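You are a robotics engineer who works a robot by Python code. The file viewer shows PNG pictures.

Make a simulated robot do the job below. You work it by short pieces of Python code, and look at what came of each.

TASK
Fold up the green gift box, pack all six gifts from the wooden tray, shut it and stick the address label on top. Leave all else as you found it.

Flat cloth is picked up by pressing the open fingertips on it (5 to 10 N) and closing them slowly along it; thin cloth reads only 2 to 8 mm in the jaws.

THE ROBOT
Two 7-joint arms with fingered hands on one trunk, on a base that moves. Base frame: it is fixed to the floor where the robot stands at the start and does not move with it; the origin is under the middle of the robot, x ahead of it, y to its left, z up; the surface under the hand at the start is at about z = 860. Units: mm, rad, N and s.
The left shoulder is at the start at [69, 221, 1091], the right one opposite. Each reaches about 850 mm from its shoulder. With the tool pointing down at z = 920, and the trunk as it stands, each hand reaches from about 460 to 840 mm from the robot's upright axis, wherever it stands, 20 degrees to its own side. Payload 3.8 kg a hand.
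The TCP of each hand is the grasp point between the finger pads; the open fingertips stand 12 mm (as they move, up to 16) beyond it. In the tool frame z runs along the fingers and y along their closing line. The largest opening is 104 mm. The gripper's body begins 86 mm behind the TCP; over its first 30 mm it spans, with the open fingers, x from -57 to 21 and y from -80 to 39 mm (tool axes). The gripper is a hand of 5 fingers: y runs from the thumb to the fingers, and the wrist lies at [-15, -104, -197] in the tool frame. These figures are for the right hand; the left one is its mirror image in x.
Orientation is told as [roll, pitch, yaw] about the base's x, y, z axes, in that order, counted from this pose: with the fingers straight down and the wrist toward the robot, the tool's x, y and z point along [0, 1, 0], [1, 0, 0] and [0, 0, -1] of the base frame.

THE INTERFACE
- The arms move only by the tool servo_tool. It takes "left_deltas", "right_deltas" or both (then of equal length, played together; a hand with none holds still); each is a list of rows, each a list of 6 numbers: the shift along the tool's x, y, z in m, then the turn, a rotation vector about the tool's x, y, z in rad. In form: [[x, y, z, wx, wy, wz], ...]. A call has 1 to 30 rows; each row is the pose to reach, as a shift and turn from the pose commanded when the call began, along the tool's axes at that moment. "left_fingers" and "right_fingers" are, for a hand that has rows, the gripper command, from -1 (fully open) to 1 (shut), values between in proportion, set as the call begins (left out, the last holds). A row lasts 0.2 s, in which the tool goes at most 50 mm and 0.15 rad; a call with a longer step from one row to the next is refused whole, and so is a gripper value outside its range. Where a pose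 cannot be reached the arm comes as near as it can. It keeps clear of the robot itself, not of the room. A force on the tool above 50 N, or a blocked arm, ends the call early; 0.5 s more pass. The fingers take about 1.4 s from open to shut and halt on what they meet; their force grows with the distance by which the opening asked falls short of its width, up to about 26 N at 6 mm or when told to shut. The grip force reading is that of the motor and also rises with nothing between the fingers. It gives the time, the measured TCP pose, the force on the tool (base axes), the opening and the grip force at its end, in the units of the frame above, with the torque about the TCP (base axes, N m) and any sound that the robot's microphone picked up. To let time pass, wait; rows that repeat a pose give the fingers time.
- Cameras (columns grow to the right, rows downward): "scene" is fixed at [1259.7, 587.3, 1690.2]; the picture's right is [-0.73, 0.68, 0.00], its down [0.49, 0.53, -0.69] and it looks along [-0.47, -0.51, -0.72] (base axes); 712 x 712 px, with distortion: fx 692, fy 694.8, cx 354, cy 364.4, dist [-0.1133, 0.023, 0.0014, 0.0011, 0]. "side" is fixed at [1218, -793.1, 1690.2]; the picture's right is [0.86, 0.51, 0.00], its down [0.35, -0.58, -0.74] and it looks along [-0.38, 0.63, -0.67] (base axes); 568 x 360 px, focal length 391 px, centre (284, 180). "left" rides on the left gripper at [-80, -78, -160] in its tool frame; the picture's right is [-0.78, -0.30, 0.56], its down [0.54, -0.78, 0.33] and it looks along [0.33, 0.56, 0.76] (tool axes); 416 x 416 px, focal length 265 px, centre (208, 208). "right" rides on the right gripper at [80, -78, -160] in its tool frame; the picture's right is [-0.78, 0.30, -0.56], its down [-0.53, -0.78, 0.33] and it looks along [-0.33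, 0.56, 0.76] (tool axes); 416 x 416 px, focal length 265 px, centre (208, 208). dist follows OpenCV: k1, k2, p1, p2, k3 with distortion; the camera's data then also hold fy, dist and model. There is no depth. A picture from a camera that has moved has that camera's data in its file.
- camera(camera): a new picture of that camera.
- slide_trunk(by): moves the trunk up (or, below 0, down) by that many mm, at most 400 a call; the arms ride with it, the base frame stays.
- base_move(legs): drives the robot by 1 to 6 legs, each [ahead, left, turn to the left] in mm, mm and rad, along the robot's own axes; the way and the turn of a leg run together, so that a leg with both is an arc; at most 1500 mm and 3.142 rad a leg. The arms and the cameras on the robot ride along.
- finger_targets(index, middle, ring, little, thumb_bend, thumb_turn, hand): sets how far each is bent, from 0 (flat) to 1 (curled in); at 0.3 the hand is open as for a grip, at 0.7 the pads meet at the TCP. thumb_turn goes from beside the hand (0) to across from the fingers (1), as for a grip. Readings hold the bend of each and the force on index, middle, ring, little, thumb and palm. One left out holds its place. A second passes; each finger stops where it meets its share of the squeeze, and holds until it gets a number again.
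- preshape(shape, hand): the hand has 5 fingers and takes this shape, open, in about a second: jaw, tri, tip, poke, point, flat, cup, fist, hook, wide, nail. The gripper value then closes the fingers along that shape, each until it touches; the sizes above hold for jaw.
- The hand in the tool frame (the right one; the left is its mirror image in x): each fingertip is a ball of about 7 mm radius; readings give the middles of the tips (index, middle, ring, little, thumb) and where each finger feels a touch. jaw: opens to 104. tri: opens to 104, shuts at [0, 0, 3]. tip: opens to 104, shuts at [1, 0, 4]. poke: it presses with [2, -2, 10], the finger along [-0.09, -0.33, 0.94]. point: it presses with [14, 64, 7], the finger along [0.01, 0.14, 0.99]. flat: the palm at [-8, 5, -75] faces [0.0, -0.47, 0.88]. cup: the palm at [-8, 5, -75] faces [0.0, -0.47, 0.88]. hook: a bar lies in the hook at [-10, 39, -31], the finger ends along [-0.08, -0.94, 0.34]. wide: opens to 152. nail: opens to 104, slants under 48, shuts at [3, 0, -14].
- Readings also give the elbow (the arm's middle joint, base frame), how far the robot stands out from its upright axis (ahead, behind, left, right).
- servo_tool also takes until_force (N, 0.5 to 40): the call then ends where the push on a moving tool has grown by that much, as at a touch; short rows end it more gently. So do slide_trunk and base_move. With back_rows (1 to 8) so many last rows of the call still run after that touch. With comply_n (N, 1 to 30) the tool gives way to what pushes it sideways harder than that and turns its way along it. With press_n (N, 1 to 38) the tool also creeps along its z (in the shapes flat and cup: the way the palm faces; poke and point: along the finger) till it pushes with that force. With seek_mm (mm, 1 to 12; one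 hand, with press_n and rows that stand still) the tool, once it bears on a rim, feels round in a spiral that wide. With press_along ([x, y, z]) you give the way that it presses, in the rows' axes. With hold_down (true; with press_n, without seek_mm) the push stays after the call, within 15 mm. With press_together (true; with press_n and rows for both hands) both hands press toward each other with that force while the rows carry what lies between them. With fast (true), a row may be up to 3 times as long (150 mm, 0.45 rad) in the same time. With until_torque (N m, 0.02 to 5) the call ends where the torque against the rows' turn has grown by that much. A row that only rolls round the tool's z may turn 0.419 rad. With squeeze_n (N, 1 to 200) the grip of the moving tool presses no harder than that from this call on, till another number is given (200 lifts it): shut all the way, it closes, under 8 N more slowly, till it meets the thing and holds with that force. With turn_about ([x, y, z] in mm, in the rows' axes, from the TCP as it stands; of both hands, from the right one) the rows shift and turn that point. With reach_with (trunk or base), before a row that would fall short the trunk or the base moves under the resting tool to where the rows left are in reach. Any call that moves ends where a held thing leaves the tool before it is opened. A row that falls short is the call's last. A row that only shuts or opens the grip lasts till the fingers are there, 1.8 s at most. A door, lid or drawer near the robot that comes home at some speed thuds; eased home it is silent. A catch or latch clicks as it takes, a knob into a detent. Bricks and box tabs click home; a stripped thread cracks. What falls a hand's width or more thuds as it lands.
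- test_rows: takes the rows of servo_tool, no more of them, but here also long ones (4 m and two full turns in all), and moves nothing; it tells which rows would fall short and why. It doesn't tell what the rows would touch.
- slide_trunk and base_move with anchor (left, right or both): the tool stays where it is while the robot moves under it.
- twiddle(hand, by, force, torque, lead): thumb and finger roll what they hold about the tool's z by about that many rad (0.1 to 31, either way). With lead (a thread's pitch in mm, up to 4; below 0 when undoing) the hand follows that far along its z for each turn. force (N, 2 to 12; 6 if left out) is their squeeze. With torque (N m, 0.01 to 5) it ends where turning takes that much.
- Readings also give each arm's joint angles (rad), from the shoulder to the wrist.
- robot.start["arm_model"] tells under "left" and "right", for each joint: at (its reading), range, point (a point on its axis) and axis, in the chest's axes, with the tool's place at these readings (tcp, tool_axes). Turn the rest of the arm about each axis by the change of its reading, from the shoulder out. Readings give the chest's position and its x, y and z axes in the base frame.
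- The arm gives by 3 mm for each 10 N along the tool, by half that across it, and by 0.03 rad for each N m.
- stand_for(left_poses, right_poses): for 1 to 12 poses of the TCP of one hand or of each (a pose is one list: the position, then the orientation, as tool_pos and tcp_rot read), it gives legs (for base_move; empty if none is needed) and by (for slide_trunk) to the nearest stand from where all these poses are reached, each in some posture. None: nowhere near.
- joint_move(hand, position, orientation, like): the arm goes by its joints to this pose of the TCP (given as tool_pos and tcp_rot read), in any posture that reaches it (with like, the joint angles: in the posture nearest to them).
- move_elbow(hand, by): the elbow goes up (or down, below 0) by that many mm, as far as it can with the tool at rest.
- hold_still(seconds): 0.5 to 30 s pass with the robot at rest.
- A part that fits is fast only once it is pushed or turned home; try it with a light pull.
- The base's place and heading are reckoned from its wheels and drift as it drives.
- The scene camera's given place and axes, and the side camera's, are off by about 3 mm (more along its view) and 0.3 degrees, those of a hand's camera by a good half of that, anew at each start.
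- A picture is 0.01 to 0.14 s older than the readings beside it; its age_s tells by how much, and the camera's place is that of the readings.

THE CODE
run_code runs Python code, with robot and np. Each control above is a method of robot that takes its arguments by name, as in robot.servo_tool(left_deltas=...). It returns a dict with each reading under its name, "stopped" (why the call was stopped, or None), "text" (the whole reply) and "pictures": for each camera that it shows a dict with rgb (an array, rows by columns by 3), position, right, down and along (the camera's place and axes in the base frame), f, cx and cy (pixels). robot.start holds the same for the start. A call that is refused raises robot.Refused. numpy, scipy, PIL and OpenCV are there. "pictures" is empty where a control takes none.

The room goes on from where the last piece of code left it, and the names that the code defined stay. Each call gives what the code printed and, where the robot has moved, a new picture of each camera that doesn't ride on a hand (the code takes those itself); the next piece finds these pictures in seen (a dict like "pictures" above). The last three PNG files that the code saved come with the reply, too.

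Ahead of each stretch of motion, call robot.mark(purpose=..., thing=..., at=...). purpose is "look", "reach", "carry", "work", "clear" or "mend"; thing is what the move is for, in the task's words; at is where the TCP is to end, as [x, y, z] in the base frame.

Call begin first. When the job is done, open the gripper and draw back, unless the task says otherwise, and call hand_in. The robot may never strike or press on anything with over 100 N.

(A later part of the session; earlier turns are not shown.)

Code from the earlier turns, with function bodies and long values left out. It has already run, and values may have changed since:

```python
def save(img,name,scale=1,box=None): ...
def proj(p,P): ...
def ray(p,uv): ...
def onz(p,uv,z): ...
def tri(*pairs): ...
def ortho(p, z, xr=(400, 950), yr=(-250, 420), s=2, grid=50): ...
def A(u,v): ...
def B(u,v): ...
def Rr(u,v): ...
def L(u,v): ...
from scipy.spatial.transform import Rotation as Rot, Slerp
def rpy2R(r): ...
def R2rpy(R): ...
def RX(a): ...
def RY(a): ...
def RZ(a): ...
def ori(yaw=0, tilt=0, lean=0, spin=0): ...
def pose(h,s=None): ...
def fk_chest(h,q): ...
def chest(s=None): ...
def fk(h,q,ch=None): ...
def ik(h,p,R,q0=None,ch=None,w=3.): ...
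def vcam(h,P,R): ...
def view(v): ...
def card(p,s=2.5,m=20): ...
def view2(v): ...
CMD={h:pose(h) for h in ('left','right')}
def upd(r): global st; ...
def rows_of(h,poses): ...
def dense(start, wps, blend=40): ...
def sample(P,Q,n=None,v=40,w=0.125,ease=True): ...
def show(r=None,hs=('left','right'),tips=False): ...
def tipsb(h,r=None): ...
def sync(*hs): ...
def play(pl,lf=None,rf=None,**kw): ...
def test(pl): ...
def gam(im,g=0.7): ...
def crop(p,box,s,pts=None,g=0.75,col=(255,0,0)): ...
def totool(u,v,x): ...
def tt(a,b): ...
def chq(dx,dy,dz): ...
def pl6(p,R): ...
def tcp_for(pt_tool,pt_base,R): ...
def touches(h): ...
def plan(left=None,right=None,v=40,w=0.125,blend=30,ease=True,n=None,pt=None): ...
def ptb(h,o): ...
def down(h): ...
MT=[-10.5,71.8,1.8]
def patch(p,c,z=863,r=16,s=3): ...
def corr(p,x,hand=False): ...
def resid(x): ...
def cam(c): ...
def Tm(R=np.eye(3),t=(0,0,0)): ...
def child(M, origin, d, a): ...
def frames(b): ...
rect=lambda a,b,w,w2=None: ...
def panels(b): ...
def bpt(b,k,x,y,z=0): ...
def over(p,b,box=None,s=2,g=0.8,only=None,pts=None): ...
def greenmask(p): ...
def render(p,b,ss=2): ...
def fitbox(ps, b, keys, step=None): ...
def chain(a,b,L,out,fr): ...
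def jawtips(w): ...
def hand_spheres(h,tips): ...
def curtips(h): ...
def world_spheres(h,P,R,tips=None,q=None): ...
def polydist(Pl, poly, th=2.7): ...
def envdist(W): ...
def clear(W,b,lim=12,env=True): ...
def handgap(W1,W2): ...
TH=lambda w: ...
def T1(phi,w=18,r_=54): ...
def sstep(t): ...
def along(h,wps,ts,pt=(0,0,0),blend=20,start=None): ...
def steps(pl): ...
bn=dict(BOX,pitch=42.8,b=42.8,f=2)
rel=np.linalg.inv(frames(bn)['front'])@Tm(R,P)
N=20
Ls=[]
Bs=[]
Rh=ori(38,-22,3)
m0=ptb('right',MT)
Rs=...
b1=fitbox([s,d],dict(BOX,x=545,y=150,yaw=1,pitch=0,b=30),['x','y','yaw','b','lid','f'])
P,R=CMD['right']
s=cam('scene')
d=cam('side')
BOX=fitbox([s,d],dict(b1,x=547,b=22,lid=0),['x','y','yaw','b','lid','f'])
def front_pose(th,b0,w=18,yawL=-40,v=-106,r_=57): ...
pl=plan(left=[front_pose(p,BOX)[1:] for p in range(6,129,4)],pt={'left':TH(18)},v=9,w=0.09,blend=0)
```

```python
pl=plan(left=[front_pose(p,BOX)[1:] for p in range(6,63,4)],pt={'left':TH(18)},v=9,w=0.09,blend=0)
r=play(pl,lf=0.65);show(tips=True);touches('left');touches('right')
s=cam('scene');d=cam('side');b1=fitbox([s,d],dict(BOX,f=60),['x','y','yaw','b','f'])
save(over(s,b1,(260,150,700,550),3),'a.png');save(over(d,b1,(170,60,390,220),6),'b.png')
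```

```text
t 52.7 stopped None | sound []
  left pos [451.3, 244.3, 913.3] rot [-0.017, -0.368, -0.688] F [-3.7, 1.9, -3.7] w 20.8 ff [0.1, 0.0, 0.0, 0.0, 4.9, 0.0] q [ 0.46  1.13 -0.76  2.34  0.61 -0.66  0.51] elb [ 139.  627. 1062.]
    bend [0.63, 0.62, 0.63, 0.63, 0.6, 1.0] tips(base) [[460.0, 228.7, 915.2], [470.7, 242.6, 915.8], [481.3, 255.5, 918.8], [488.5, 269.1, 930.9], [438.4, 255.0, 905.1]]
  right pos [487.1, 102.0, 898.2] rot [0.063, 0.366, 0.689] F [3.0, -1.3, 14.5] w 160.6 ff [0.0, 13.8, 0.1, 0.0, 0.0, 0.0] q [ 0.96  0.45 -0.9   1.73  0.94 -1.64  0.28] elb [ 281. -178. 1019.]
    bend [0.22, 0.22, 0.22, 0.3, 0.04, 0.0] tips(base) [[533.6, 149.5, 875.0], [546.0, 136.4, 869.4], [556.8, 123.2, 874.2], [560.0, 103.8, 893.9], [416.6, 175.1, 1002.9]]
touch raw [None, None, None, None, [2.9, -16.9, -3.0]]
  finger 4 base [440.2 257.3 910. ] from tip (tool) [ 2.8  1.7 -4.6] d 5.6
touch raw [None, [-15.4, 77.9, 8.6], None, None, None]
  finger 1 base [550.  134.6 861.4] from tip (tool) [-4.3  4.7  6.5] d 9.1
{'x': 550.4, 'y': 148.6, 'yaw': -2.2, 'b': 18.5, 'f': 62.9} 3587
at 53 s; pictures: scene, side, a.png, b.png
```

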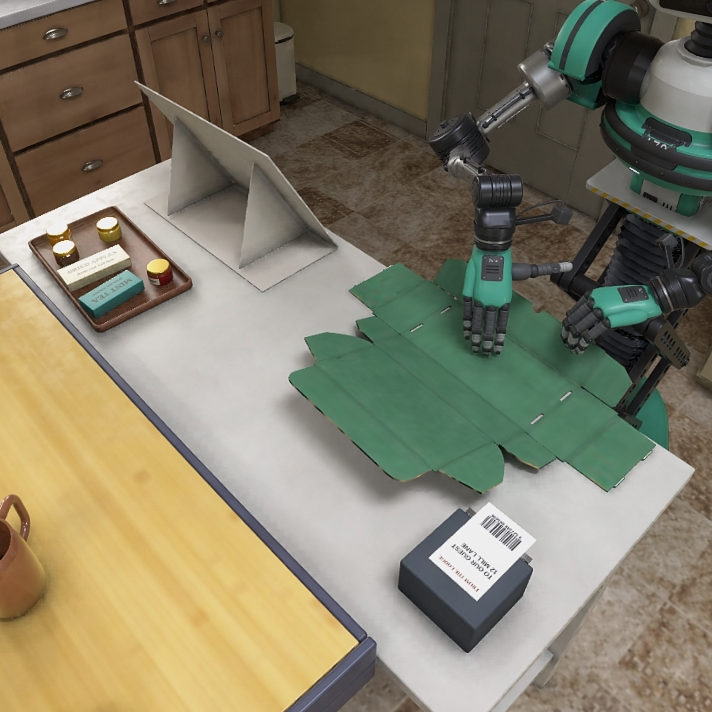

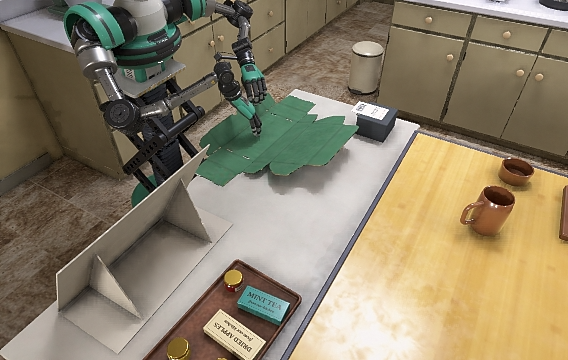

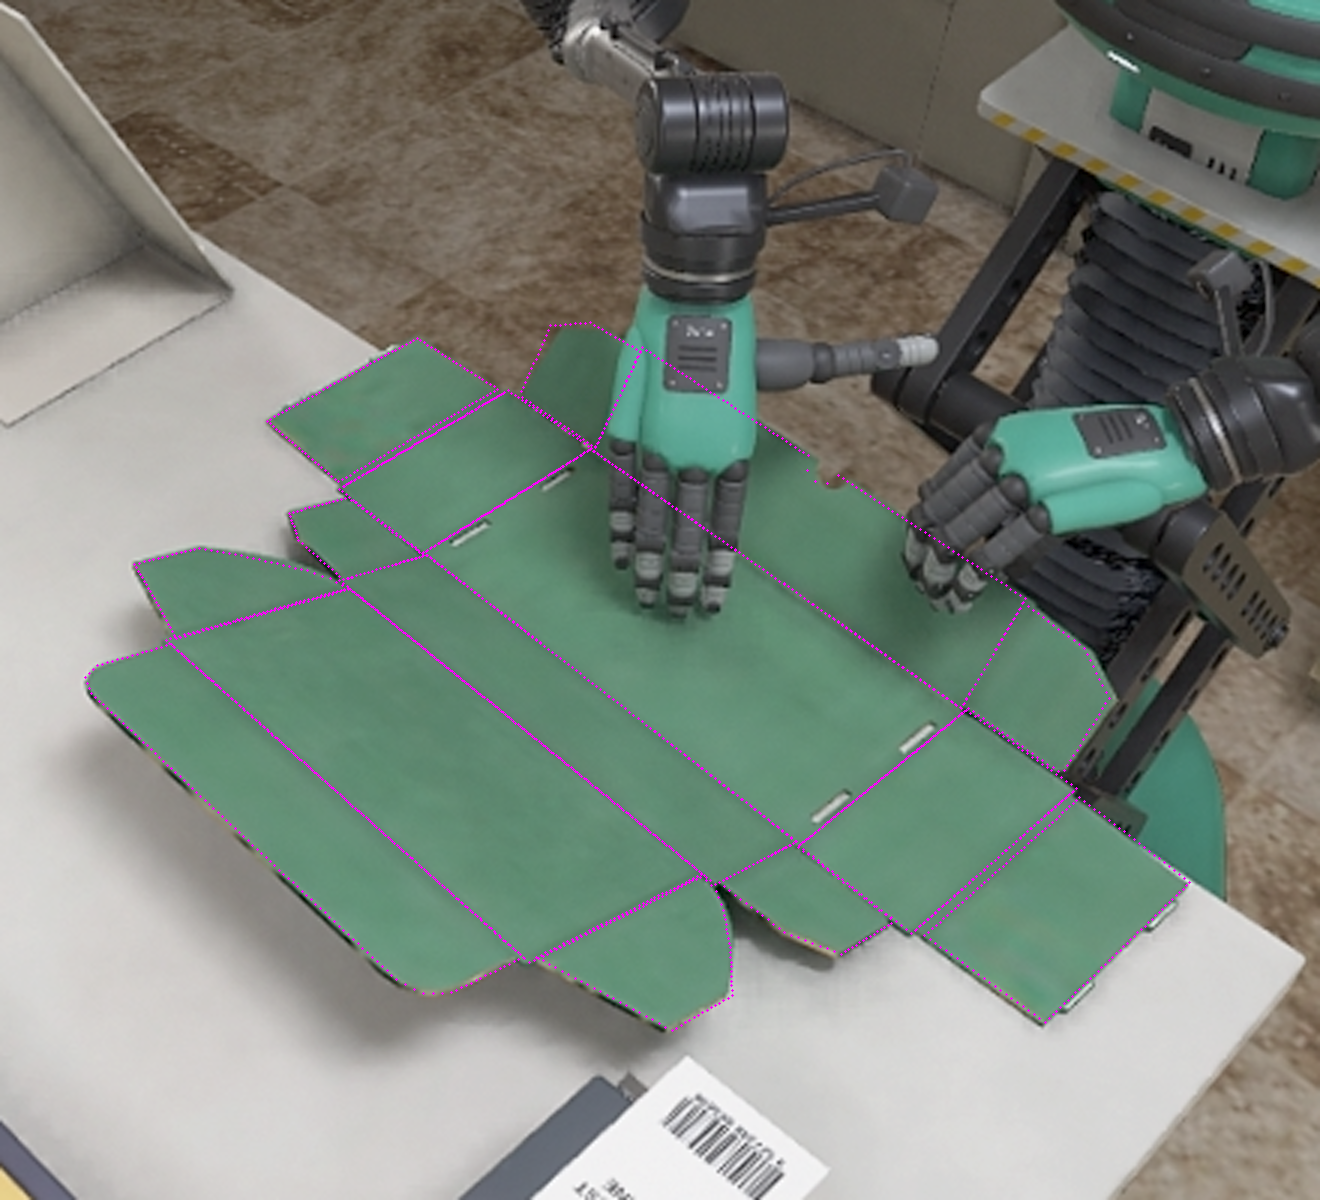

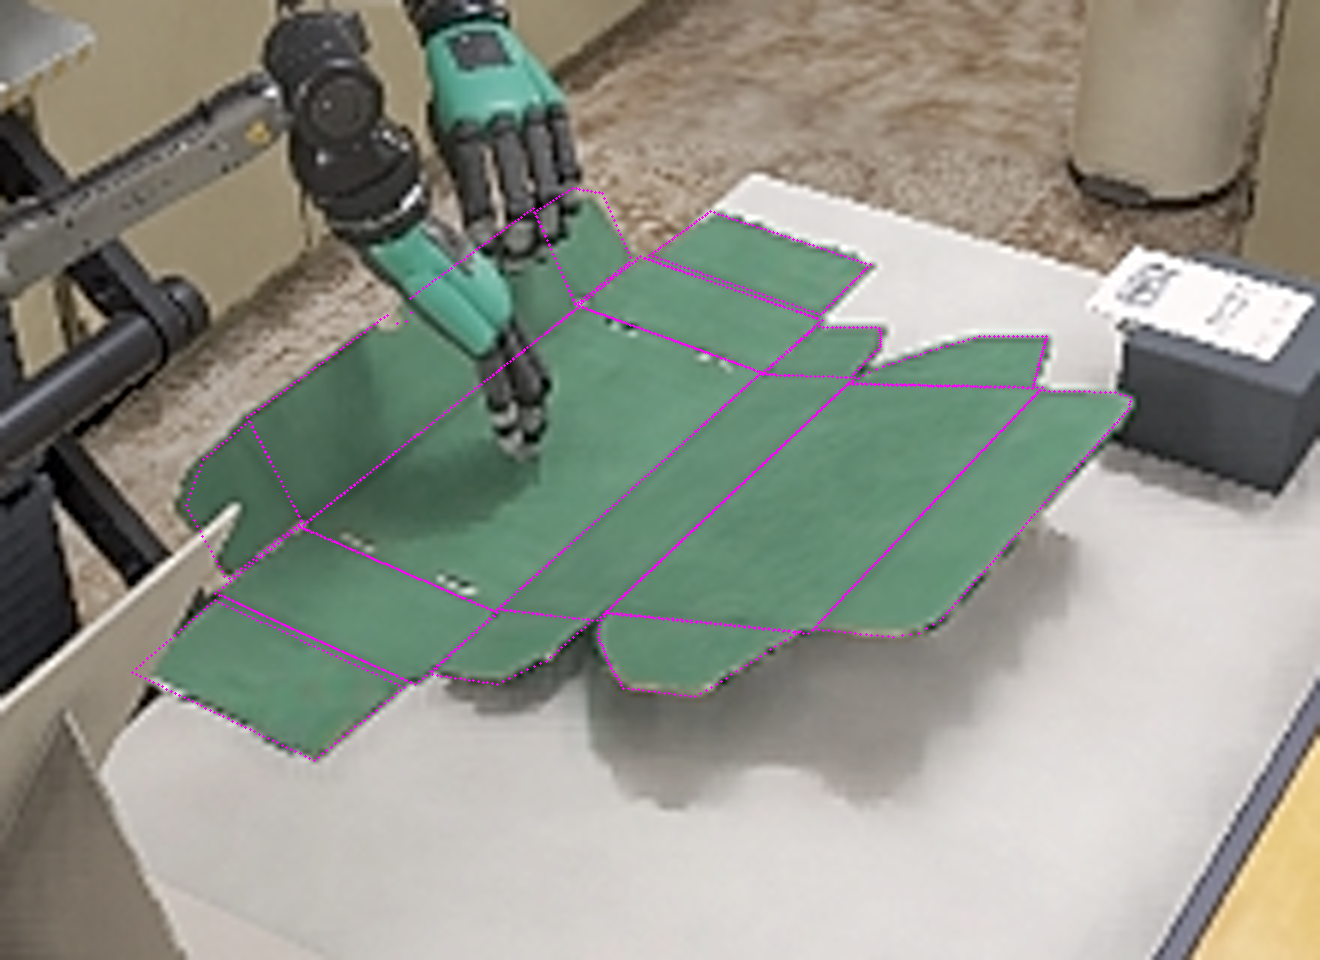

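```python
BOX=b1
pl=plan(left=[front_pose(p,BOX,r_=np.interp(p,[64,90],[57,53]),v=-104)[1:] for p in range(68,135,4)],pt={'left':TH(18)},v=9,w=0.09,blend=0)
r=play(pl);show(tips=True);touches('left')
s=cam('scene');d=cam('side');b1=fitbox([s,d],dict(BOX,f=125),['x','y','yaw','b','f'])
save(over(s,b1,(260,150,700,550),3),'a.png');pL=cam('left');pR=cam('right');save(np.hstack([over(pL,b1,s=2),over(pR,b1,s=2)]),'b.png')
```

```text
t 55.4 stopped None | sound []
  left pos [524.9, 243.6, 908.7] rot [-0.011, 0.099, -0.698] F [-5.7, 1.9, 2.3] w 20.2 ff [0.1, 0.0, 0.1, 0.0, 4.9, 0.1] q [ 0.96  0.72 -0.93  1.86  1.   -1.28  0.22] elb [ 257.  549. 1050.]
    bend [0.63, 0.62, 0.63, 0.63, 0.61, 1.0] tips(base) [[532.7, 228.5, 902.9], [543.9, 242.1, 903.7], [555.6, 254.0, 906.5], [567.4, 263.7, 918.8], [508.7, 256.9, 908.0]]
  right pos [486.5, 103.2, 899.4] rot [0.065, 0.364, 0.69] F [2.2, 1.3, 13.4] w 160.6 ff [0.2, 12.9, 0.0, 0.0, 0.0, 0.0] q [ 0.96  0.45 -0.9   1.74  0.94 -1.63  0.28] elb [ 281. -178. 1019.]
    bend [0.22, 0.22, 0.22, 0.3, 0.04, 0.0] tips(base) [[533.0, 150.7, 876.3], [545.7, 136.7, 869.7], [556.2, 124.5, 875.5], [559.4, 105.1, 895.1], [416.0, 176.0, 1004.3]]
touch raw [None, None, None, None, [3.1, -15.9, -0.8]]
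  finger 4 base [514.8 256.1 911. ] from tip (tool) [ 3.3  4.9 -3.6] d 6.9
{'x': 571.8, 'y': 143.6, 'yaw': -11.3, 'b': 18.9, 'f': 83.1} 3141
at 55 s; pictures: scene, side, a.png, b.png
```

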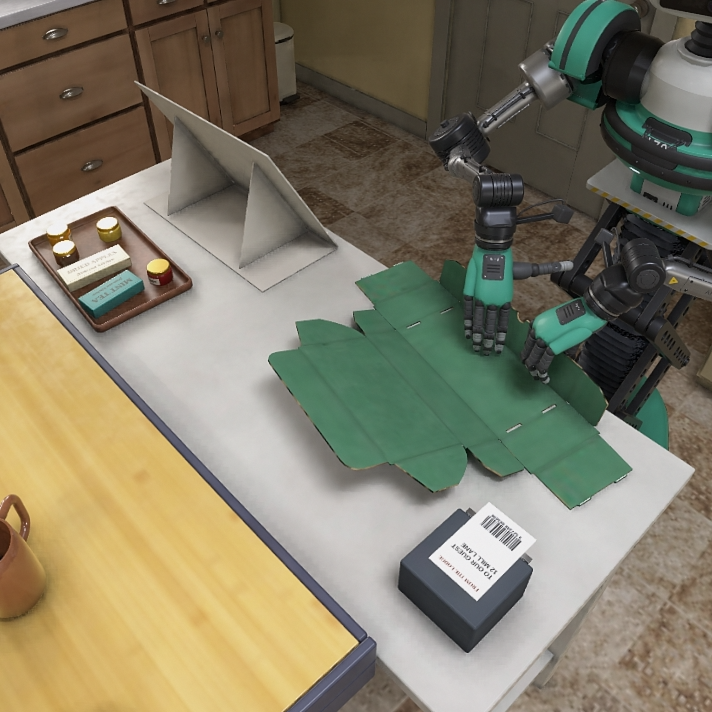

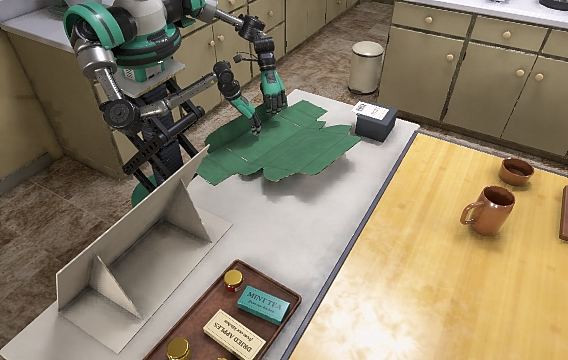

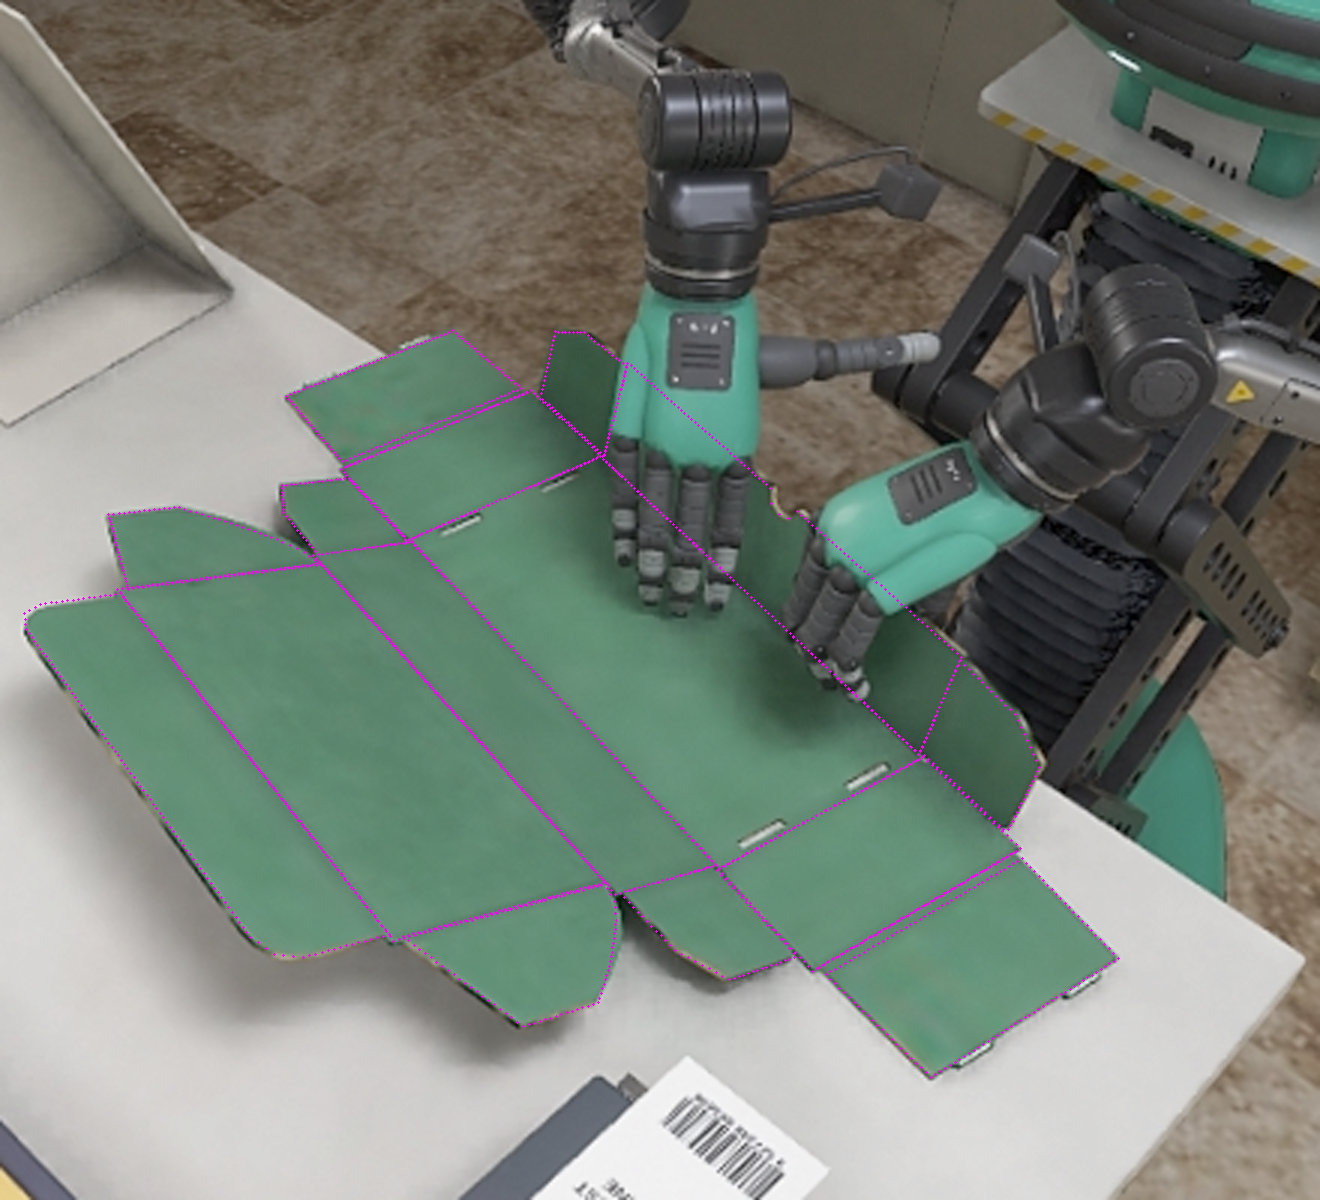

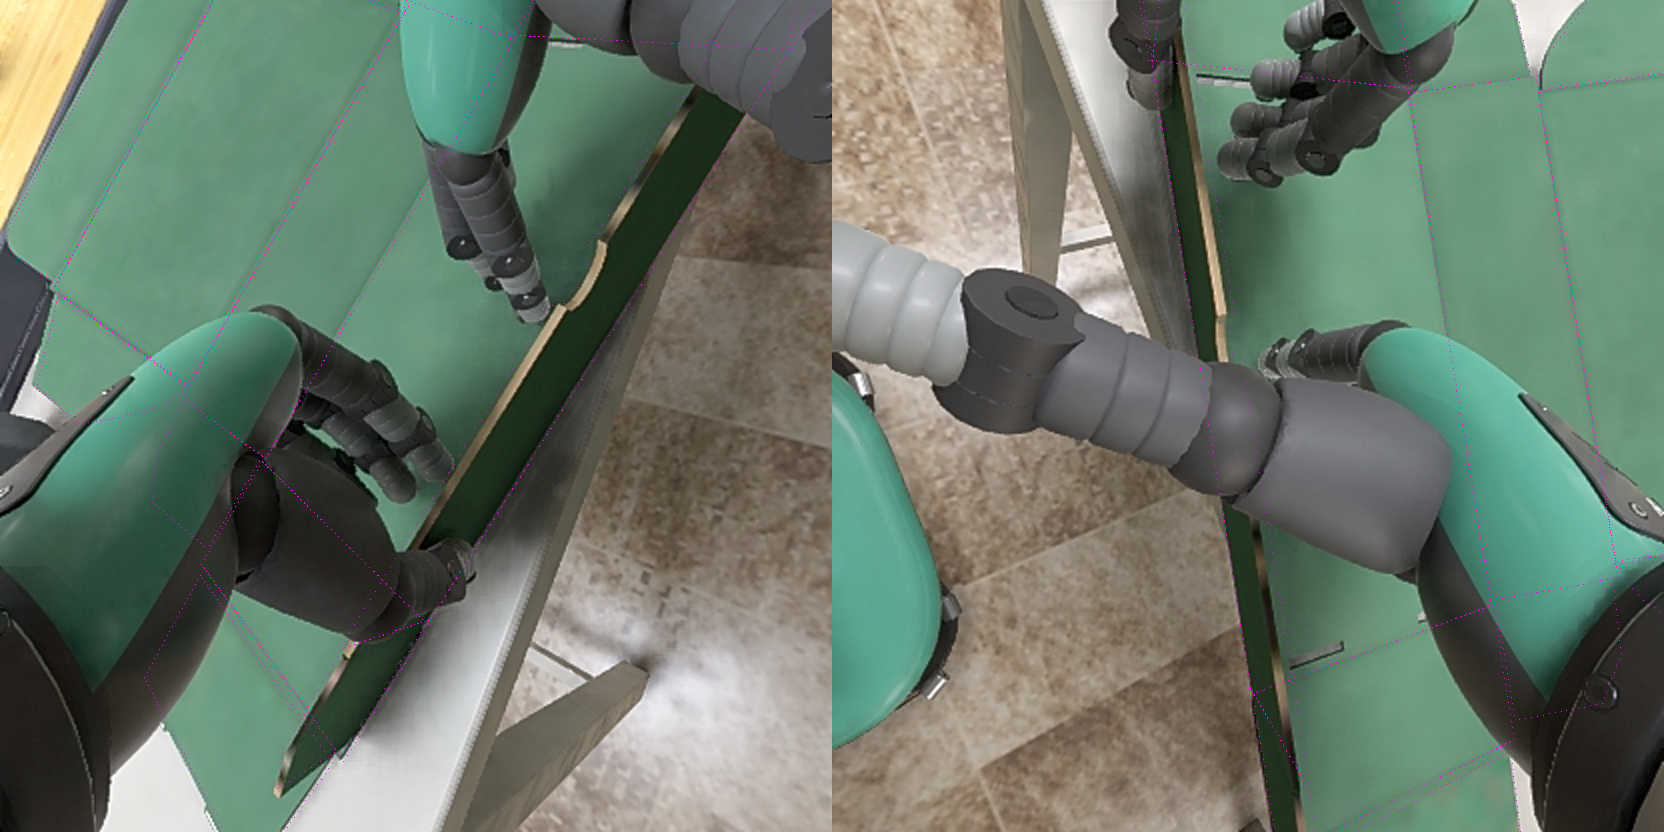

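```python
BOX=b1;sync()
def pinchF(th,b0,lead,r_=50,v=-98):
    b=dict(b0,f=th);return b,bpt(b,'front',r_,v,-1.4),ori(b0['yaw'],90-th-lead)
Rh2=ori(28,-4,2);Phov=tcp_for(MT,[580,72,900],Rh2)
q,e,_,m=ik('right',Phov,Rh2);WR=world_spheres('right',Phov,Rh2,q=q);print(e,m)
for th,lead,r_ in [(83,0,50),(95,14,47),(110,14,46),(125,14,46),(135,12,46)]:
    b,t,R=pinchF(th,BOX,lead,r_);P=tcp_for([0,0,3],t,R);q,e,_,m=ik('left',P,R);WL=world_spheres('left',P,R,jawtips(2),q)
    print(th,P.round(),round(e),round(m,2),q,'|',clear(WL,b,14),'| R',clear(WR,b,12),'gap',handgap(WR,WL))
WR0=world_spheres('right',*pose('right'));b,t,R=pinchF(83,BOX,0);print(handgap(WR0,world_spheres('left',tcp_for([0,0,3],t,R),R,jawtips(2))))
pl=plan(left=[pinchF(83,BOX,0)[1:]]+[pinchF(th,BOX,min(14,(th-83)*1.5),46)[1:] for th in range(91,136,4)],pt={'left':[0,0,3]},blend=0);r=test(pl)
```

```text
0.00021036452603532583 0.518340811412541
83 [515. 255. 915.] 0 0.35 [ 0.75  0.77 -0.86  2.13  0.45 -1.34  0.84] | idx-front:0 mid-front:0 ring-front:1 thumb-front:1 lit-fl:3 lit-front:4 ring-fl:8 | R  gap 73
95 [526. 253. 913.] 0 0.37 [ 1.07  0.59 -0.98  1.73  0.9  -1.61  0.7 ] | mid-front:-1 idx-front:0 thumb-front:0 ring-front:2 lit-fl:6 lit-front:7 ring-fl:8 | R  gap 81
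110 [539. 250. 909.] 0 0.25 [ 1.21  0.43 -1.05  1.36  1.06 -1.73  0.58] | mid-front:-1 idx-front:0 thumb-front:0 ring-front:2 lit-fl:6 lit-front:7 ring-fl:8 | R  gap 106
125 [550. 248. 903.] 0 0.12 [ 1.3   0.18 -1.03  0.85  1.06 -1.86  0.37] | mid-front:-1 idx-front:0 thumb-front:0 ring-front:2 lit-fl:6 lit-front:7 ring-fl:8 | R  gap 102
135 [556. 247. 898.] 2 0.13 [ 1.48 -0.11 -1.3   0.19  1.28 -1.79  0.11] | idx-front:0 mid-front:0 thumb-front:1 ring-front:2 lit-fl:6 lit-front:6 ring-fl:8 mid-base:10 mid-table:12 | R  gap 105
17
16 rows: left hand would fall short: row 16 (row 16: the arm is stretched; short by 3.0 mm and 0.035 rad; the last pose is in reach with the trunk moved by -150.0 mm; with reach_with the robot looks for a place from which the rows are in reach)
left fingertips at the last pose, as now bent (base frame): [[563.0, 238.0, 879.0], [566.0, 255.0, 879.0], [573.0, 271.0, 880.0], [587.0, 283.0, 884.0], [546.0, 248.0, 911.0]]
at 55 s; pictures: scene, side
```

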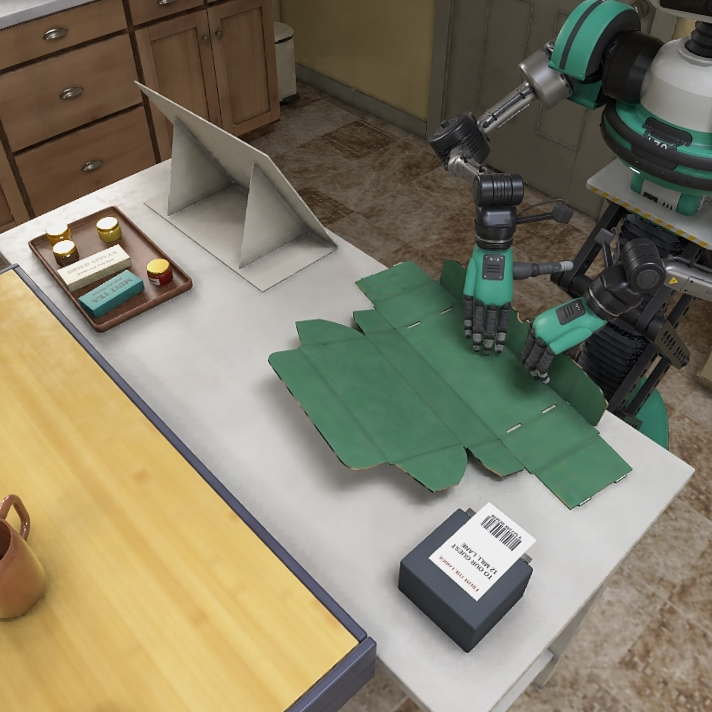

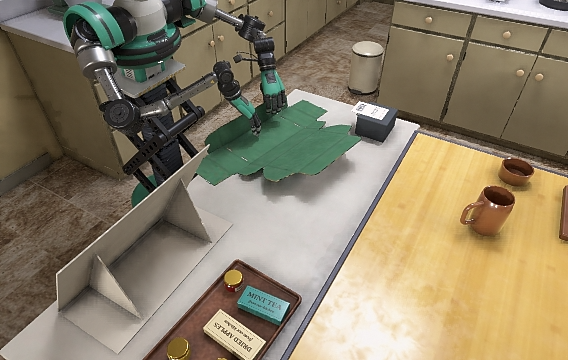

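```python
b,t,R=pinchF(84,BOX,4,48)
pl=plan(left=[(t+[-2,0,0],R)],pt={'left':[0,0,3]},v=10,w=0.11)
robot.mark(purpose='mend',thing='green gift box',at=list(map(float,pl['left'][-1][0])))
r=play(pl,lf=0.8);
r=upd(robot.servo_tool(left_deltas=[[0]*6],left_fingers=1,squeeze_n=26));show(tips=True);touches('left')
s=cam('scene');d=cam('side');b1=fitbox([s,d],dict(BOX),['x','y','yaw','f'])
```

```text
t 59.0 stopped None | sound []
  left pos [516.3, 253.3, 910.1] rot [0.003, -0.036, -0.204] F [-2.3, 1.5, -0.8] w 1.2 ff [10.1, 7.0, 3.3, 0.0, 22.8, 0.0] q [ 0.85  0.77 -0.93  2.08  0.56 -1.37  0.84] elb [ 234.  560. 1035.]
    bend [0.72, 0.71, 0.71, 0.72, 0.66, 1.0] tips(base) [[517.2, 246.8, 908.3], [519.9, 262.9, 907.2], [524.0, 279.6, 910.2], [526.3, 295.0, 922.8], [505.5, 255.9, 907.4]]
  right pos [487.8, 103.3, 900.7] rot [0.064, 0.363, 0.692] F [1.7, 0.1, 15.6] w 160.4 ff [0.0, 14.9, 0.0, 0.0, 0.0, 0.0] q [ 0.96  0.45 -0.9   1.74  0.94 -1.64  0.28] elb [ 281. -178. 1019.]
    bend [0.22, 0.22, 0.22, 0.3, 0.03, 0.0] tips(base) [[534.2, 151.0, 877.7], [546.2, 136.8, 871.6], [557.5, 124.7, 876.9], [560.7, 105.3, 896.5], [416.9, 175.9, 1005.5]]
touch raw [[-5.8, -2.5, 3.1], [10.0, -2.0, 4.5], [27.1, -2.8, 1.2], None, [0.2, -7.2, 0.6]]
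  finger 0 base [512.8 248.1 906.9] from tip (tool) [ 0.4 -4.6  1.2] d 4.8
  finger 1 base [516.5 263.5 905.6] from tip (tool) [-0.1 -3.5  1.5] d 3.8
  finger 2 base [519.1 280.4 908.9] from tip (tool) [-0.2 -5.   1.1] d 5.1
  finger 4 base [509.3 255.  909.2] from tip (tool) [-0.2  4.  -1.7] d 4.4
{'x': 572.9, 'y': 142.9, 'yaw': -11.7, 'f': 76.6} 2291
at 59 s; pictures: scene, side
```

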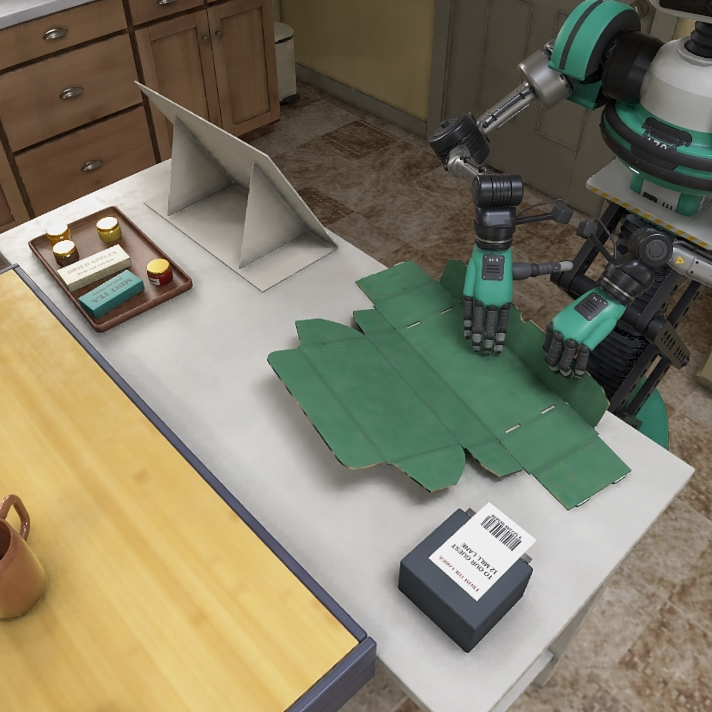

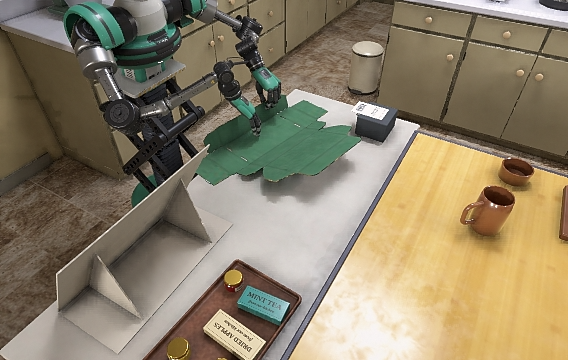

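```python
BOX=b1;PP=[0,-4.5,2]
loc=np.linalg.inv(frames(BOX)['front'])@np.r_[pose('left')[0]+pose('left')[1]@PP,1];print(loc)
G=dict(BOX,x=547,y=150,yaw=0.5)
def pinchF(th,b0,lead,dr=0):
    b=dict(b0,f=th);return b,bpt(b,'front',loc[0]+dr,loc[1],-1.4),ori(b0['yaw'],90-th-lead)
N=12;ts=sstep(np.arange(1,N+1)/N)
m0=ptb('right',MT)
Rs=along('right',[(m0+[3,-2,24],CMD['right'][1]),([578,78,905],Rh2)],sstep(np.arange(1,N+1)/9),pt=MT,blend=12)
Ls=along('left',[pinchF(90,G,17)[1:]],sstep((np.arange(1,N+1)-2)/(N-2)),pt=PP)
pl={'left':Ls,'right':Rs};steps(pl)
print([handgap(world_spheres('right',*a),world_spheres('left',*b)) for a,b in zip(Rs,Ls)])
r=play(pl);show(tips=True);touches('left');sync('right')
s=cam('scene');d=cam('side');b1=fitbox([s,d],dict(G,f=88),['x','y','yaw','f','b','pitch'])
save(over(s,b1,(260,150,700,550),3),'a.png');pL=cam('left');pR=cam('right');save(np.hstack([over(pL,b1,s=2),over(pR,b1,s=2)]),'b.png')
```

```text
[ 46.67 -96.63  -1.98   1.  ]
left max step 5.3 0.058
right max step 11.4 0.069
[10, 15, 23, 28, 33, 39, 43, 47, 47, 47, 46, 46]
t 61.7 stopped None | sound []
  left pos [485.4, 243.3, 910.4] rot [-0.004, 0.283, 0.008] F [2.0, -0.7, 9.3] w 2.0 ff [13.1, 12.0, 4.3, 0.0, 26.6, 0.0] q [ 0.92  0.6  -0.91  1.96  0.74 -1.73  0.98] elb [ 264.  519. 1027.]
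    bend [0.72, 0.71, 0.72, 0.72, 0.66, 1.0] tips(base) [[486.9, 237.1, 908.0], [487.0, 253.4, 906.3], [486.3, 270.0, 909.3], [490.2, 286.3, 921.7], [475.0, 242.5, 912.1]]
  right pos [508.3, 50.5, 904.1] rot [0.036, 0.116, 0.492] F [0.9, 0.1, -0.3] w 160.5 ff [0.0, 0.1, 0.0, 0.1, 0.0, 0.0] q [ 0.79  0.67 -0.77  1.96  0.82 -1.42  0.4 ] elb [ 235. -234. 1016.]
    bend [0.22, 0.22, 0.22, 0.3, 0.03, 0.0] tips(base) [[566.4, 89.7, 897.7], [577.6, 75.1, 892.9], [584.2, 59.5, 898.2], [579.4, 38.2, 915.3], [429.4, 125.9, 1000.9]]
touch raw [[-6.0, -2.4, 4.5], [6.4, -0.6, 8.3], [27.5, -2.7, 1.7], None, [-1.1, -9.2, -5.2]]
  finger 0 base [481.9 237.3 906.8] from tip (tool) [ 0.2 -4.5  2.6] d 5.2
  finger 1 base [482.4 249.6 902.6] from tip (tool) [-3.7 -3.4  4.9] d 7.0
  finger 2 base [482.1 270.8 909.4] from tip (tool) [ 0.8 -4.1  1.1] d 4.3
  finger 4 base [478.  242.2 918. ] from tip (tool) [-0.4  1.3 -6.5] d 6.6
{'x': 552.3, 'y': 148.1, 'yaw': 1.4, 'f': 89.1, 'b': 18.5, 'pitch': 0.2} 3342
at 62 s; pictures: scene, side, a.png, b.png
```

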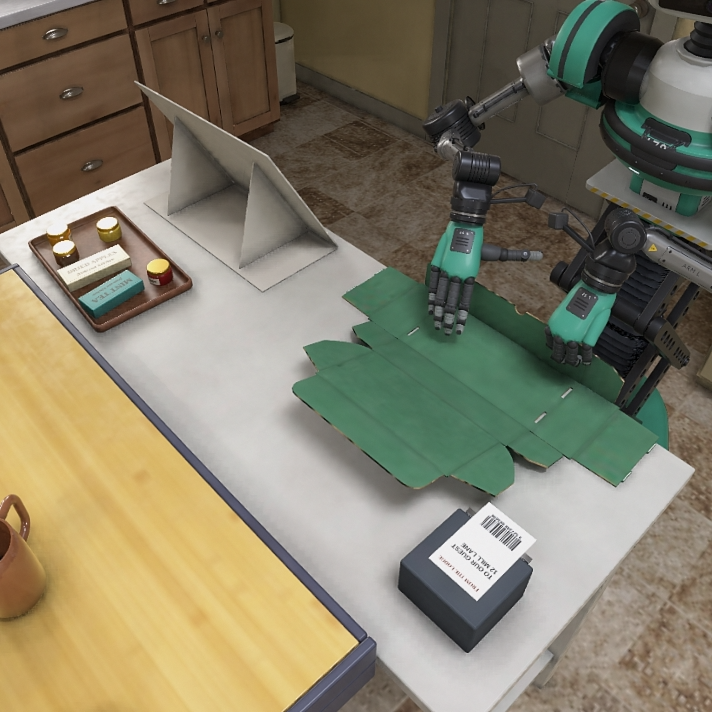

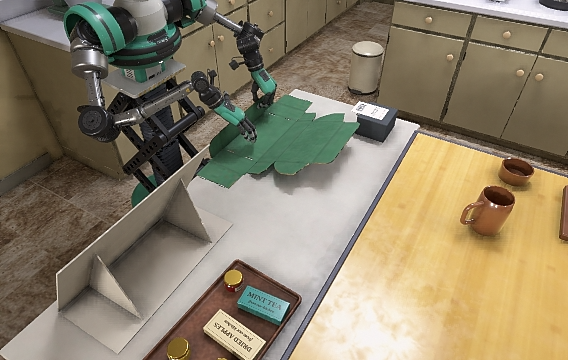

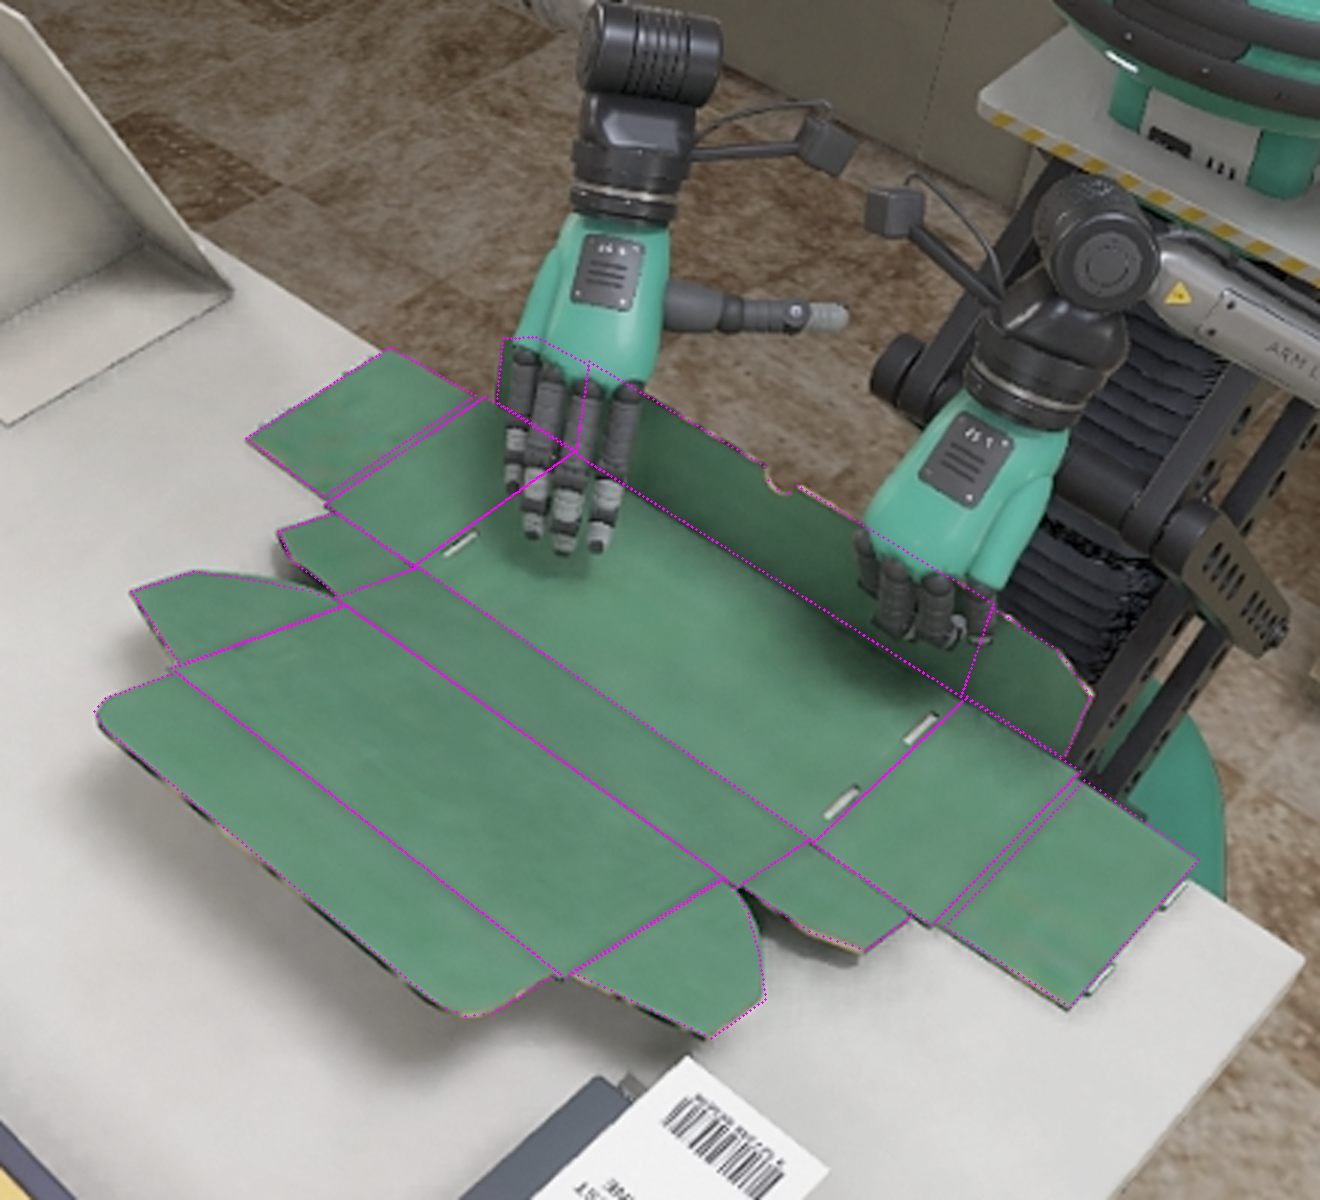

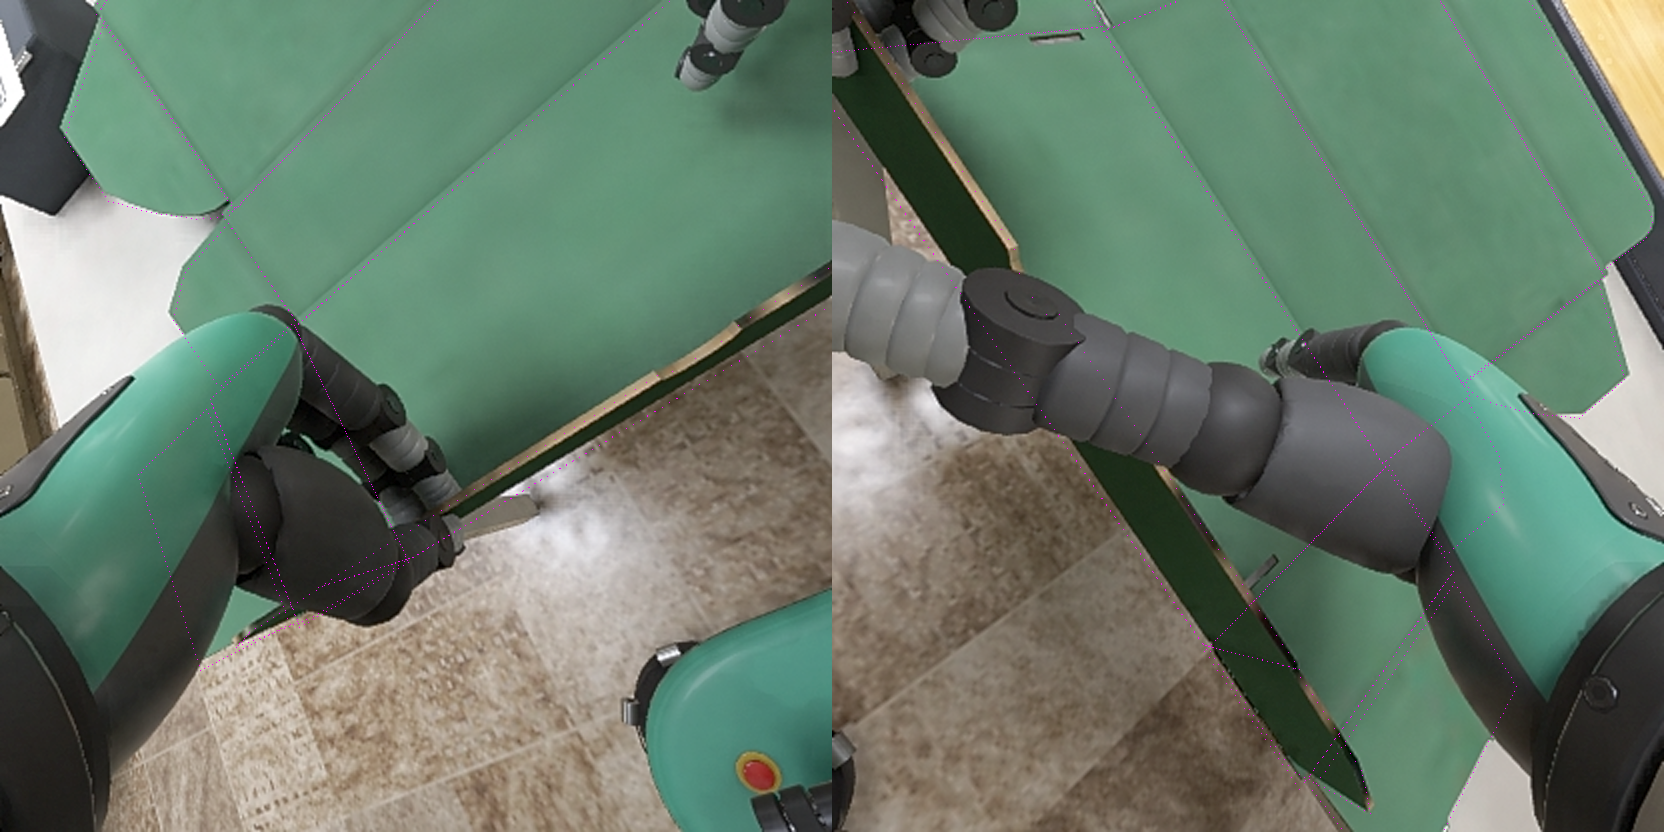

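```python
BOX=b1
relF=np.linalg.inv(frames(BOX)['front'])@Tm(CMD['left'][1],CMD['left'][0])
def rigid(b,k,rel): M=frames(b)[k]@rel;return M[:3,3],M[:3,:3]
pl=plan(left=[rigid(dict(BOX,f=th),'front',relF) for th in range(93,134,4)],v=8,w=0.085,blend=0)
r=test(pl)
if 'every row' in r['text']:
    robot.mark(purpose='work',thing='green gift box',at=list(map(float,pl['left'][-1][0])))
    r=play(pl);show(tips=True);touches('left')
    s=cam('scene');d=cam('side');b1=fitbox([s,d],dict(BOX,f=128),['x','y','yaw','f','b','pitch'])
    save(over(s,b1,(260,150,700,550),3),'a.png');pL=cam('left');pR=cam('right');save(np.hstack([over(pL,b1,s=2),over(pR,b1,s=2)]),'b.png')
```

```text
11 rows: every row is in reach
left fingertips at the last pose, as now bent (base frame): [[515.0, 239.0, 892.0], [514.0, 255.0, 890.0], [516.0, 272.0, 893.0], [527.0, 288.0, 898.0], [509.0, 244.0, 903.0]]
t 64.3 stopped None | sound []
  left pos [516.8, 245.5, 894.3] rot [-0.029, 1.061, -0.019] F [-0.1, -0.1, 1.6] w 1.2 ff [12.5, 6.0, 2.9, 0.1, 22.7, 0.0] q [ 1.29  0.2  -1.1   0.82  1.28 -1.93  0.57] elb [ 340.  405. 1095.]
    bend [0.72, 0.72, 0.72, 0.72, 0.66, 1.0] tips(base) [[515.5, 238.6, 892.1], [514.7, 256.2, 892.1], [516.9, 272.5, 893.7], [528.3, 288.5, 898.2], [509.7, 244.1, 902.9]]
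  right pos [508.4, 50.7, 904.2] rot [0.036, 0.116, 0.492] F [-0.6, 1.1, 0.4] w 160.5 ff [0.1, 0.0, 0.0, 0.0, 0.0, 0.0] q [ 0.78  0.67 -0.77  1.96  0.82 -1.42  0.4 ] elb [ 235. -234. 1016.]
    bend [0.22, 0.22, 0.22, 0.3, 0.03, 0.0] tips(base) [[566.5, 89.9, 897.8], [577.7, 75.3, 893.0], [584.3, 59.7, 898.3], [579.5, 38.4, 915.4], [429.5, 126.1, 1001.0]]
touch raw [[-6.1, -2.8, 2.7], [10.6, -3.3, 4.2], [27.7, -4.7, 0.1], None, [-0.8, -8.1, -1.3]]
  finger 0 base [513.1 239.4 895.5] from tip (tool) [ 0.8 -4.1  0.4] d 4.2
  finger 1 base [511.5 256.1 895. ] from tip (tool) [-0.1 -4.1  1.4] d 4.3
  finger 2 base [514.2 273.2 898. ] from tip (tool) [ 0.7 -5.   0.2] d 5.1
  finger 4 base [514.  244.8 902. ] from tip (tool) [ 0.7  2.9 -3.3] d 4.4
{'x': 549.0, 'y': 149.1, 'yaw': 2.9, 'f': 131.7, 'b': 17.6, 'pitch': -0.4} 2900
at 64 s; pictures: scene, side, a.png, b.png
```

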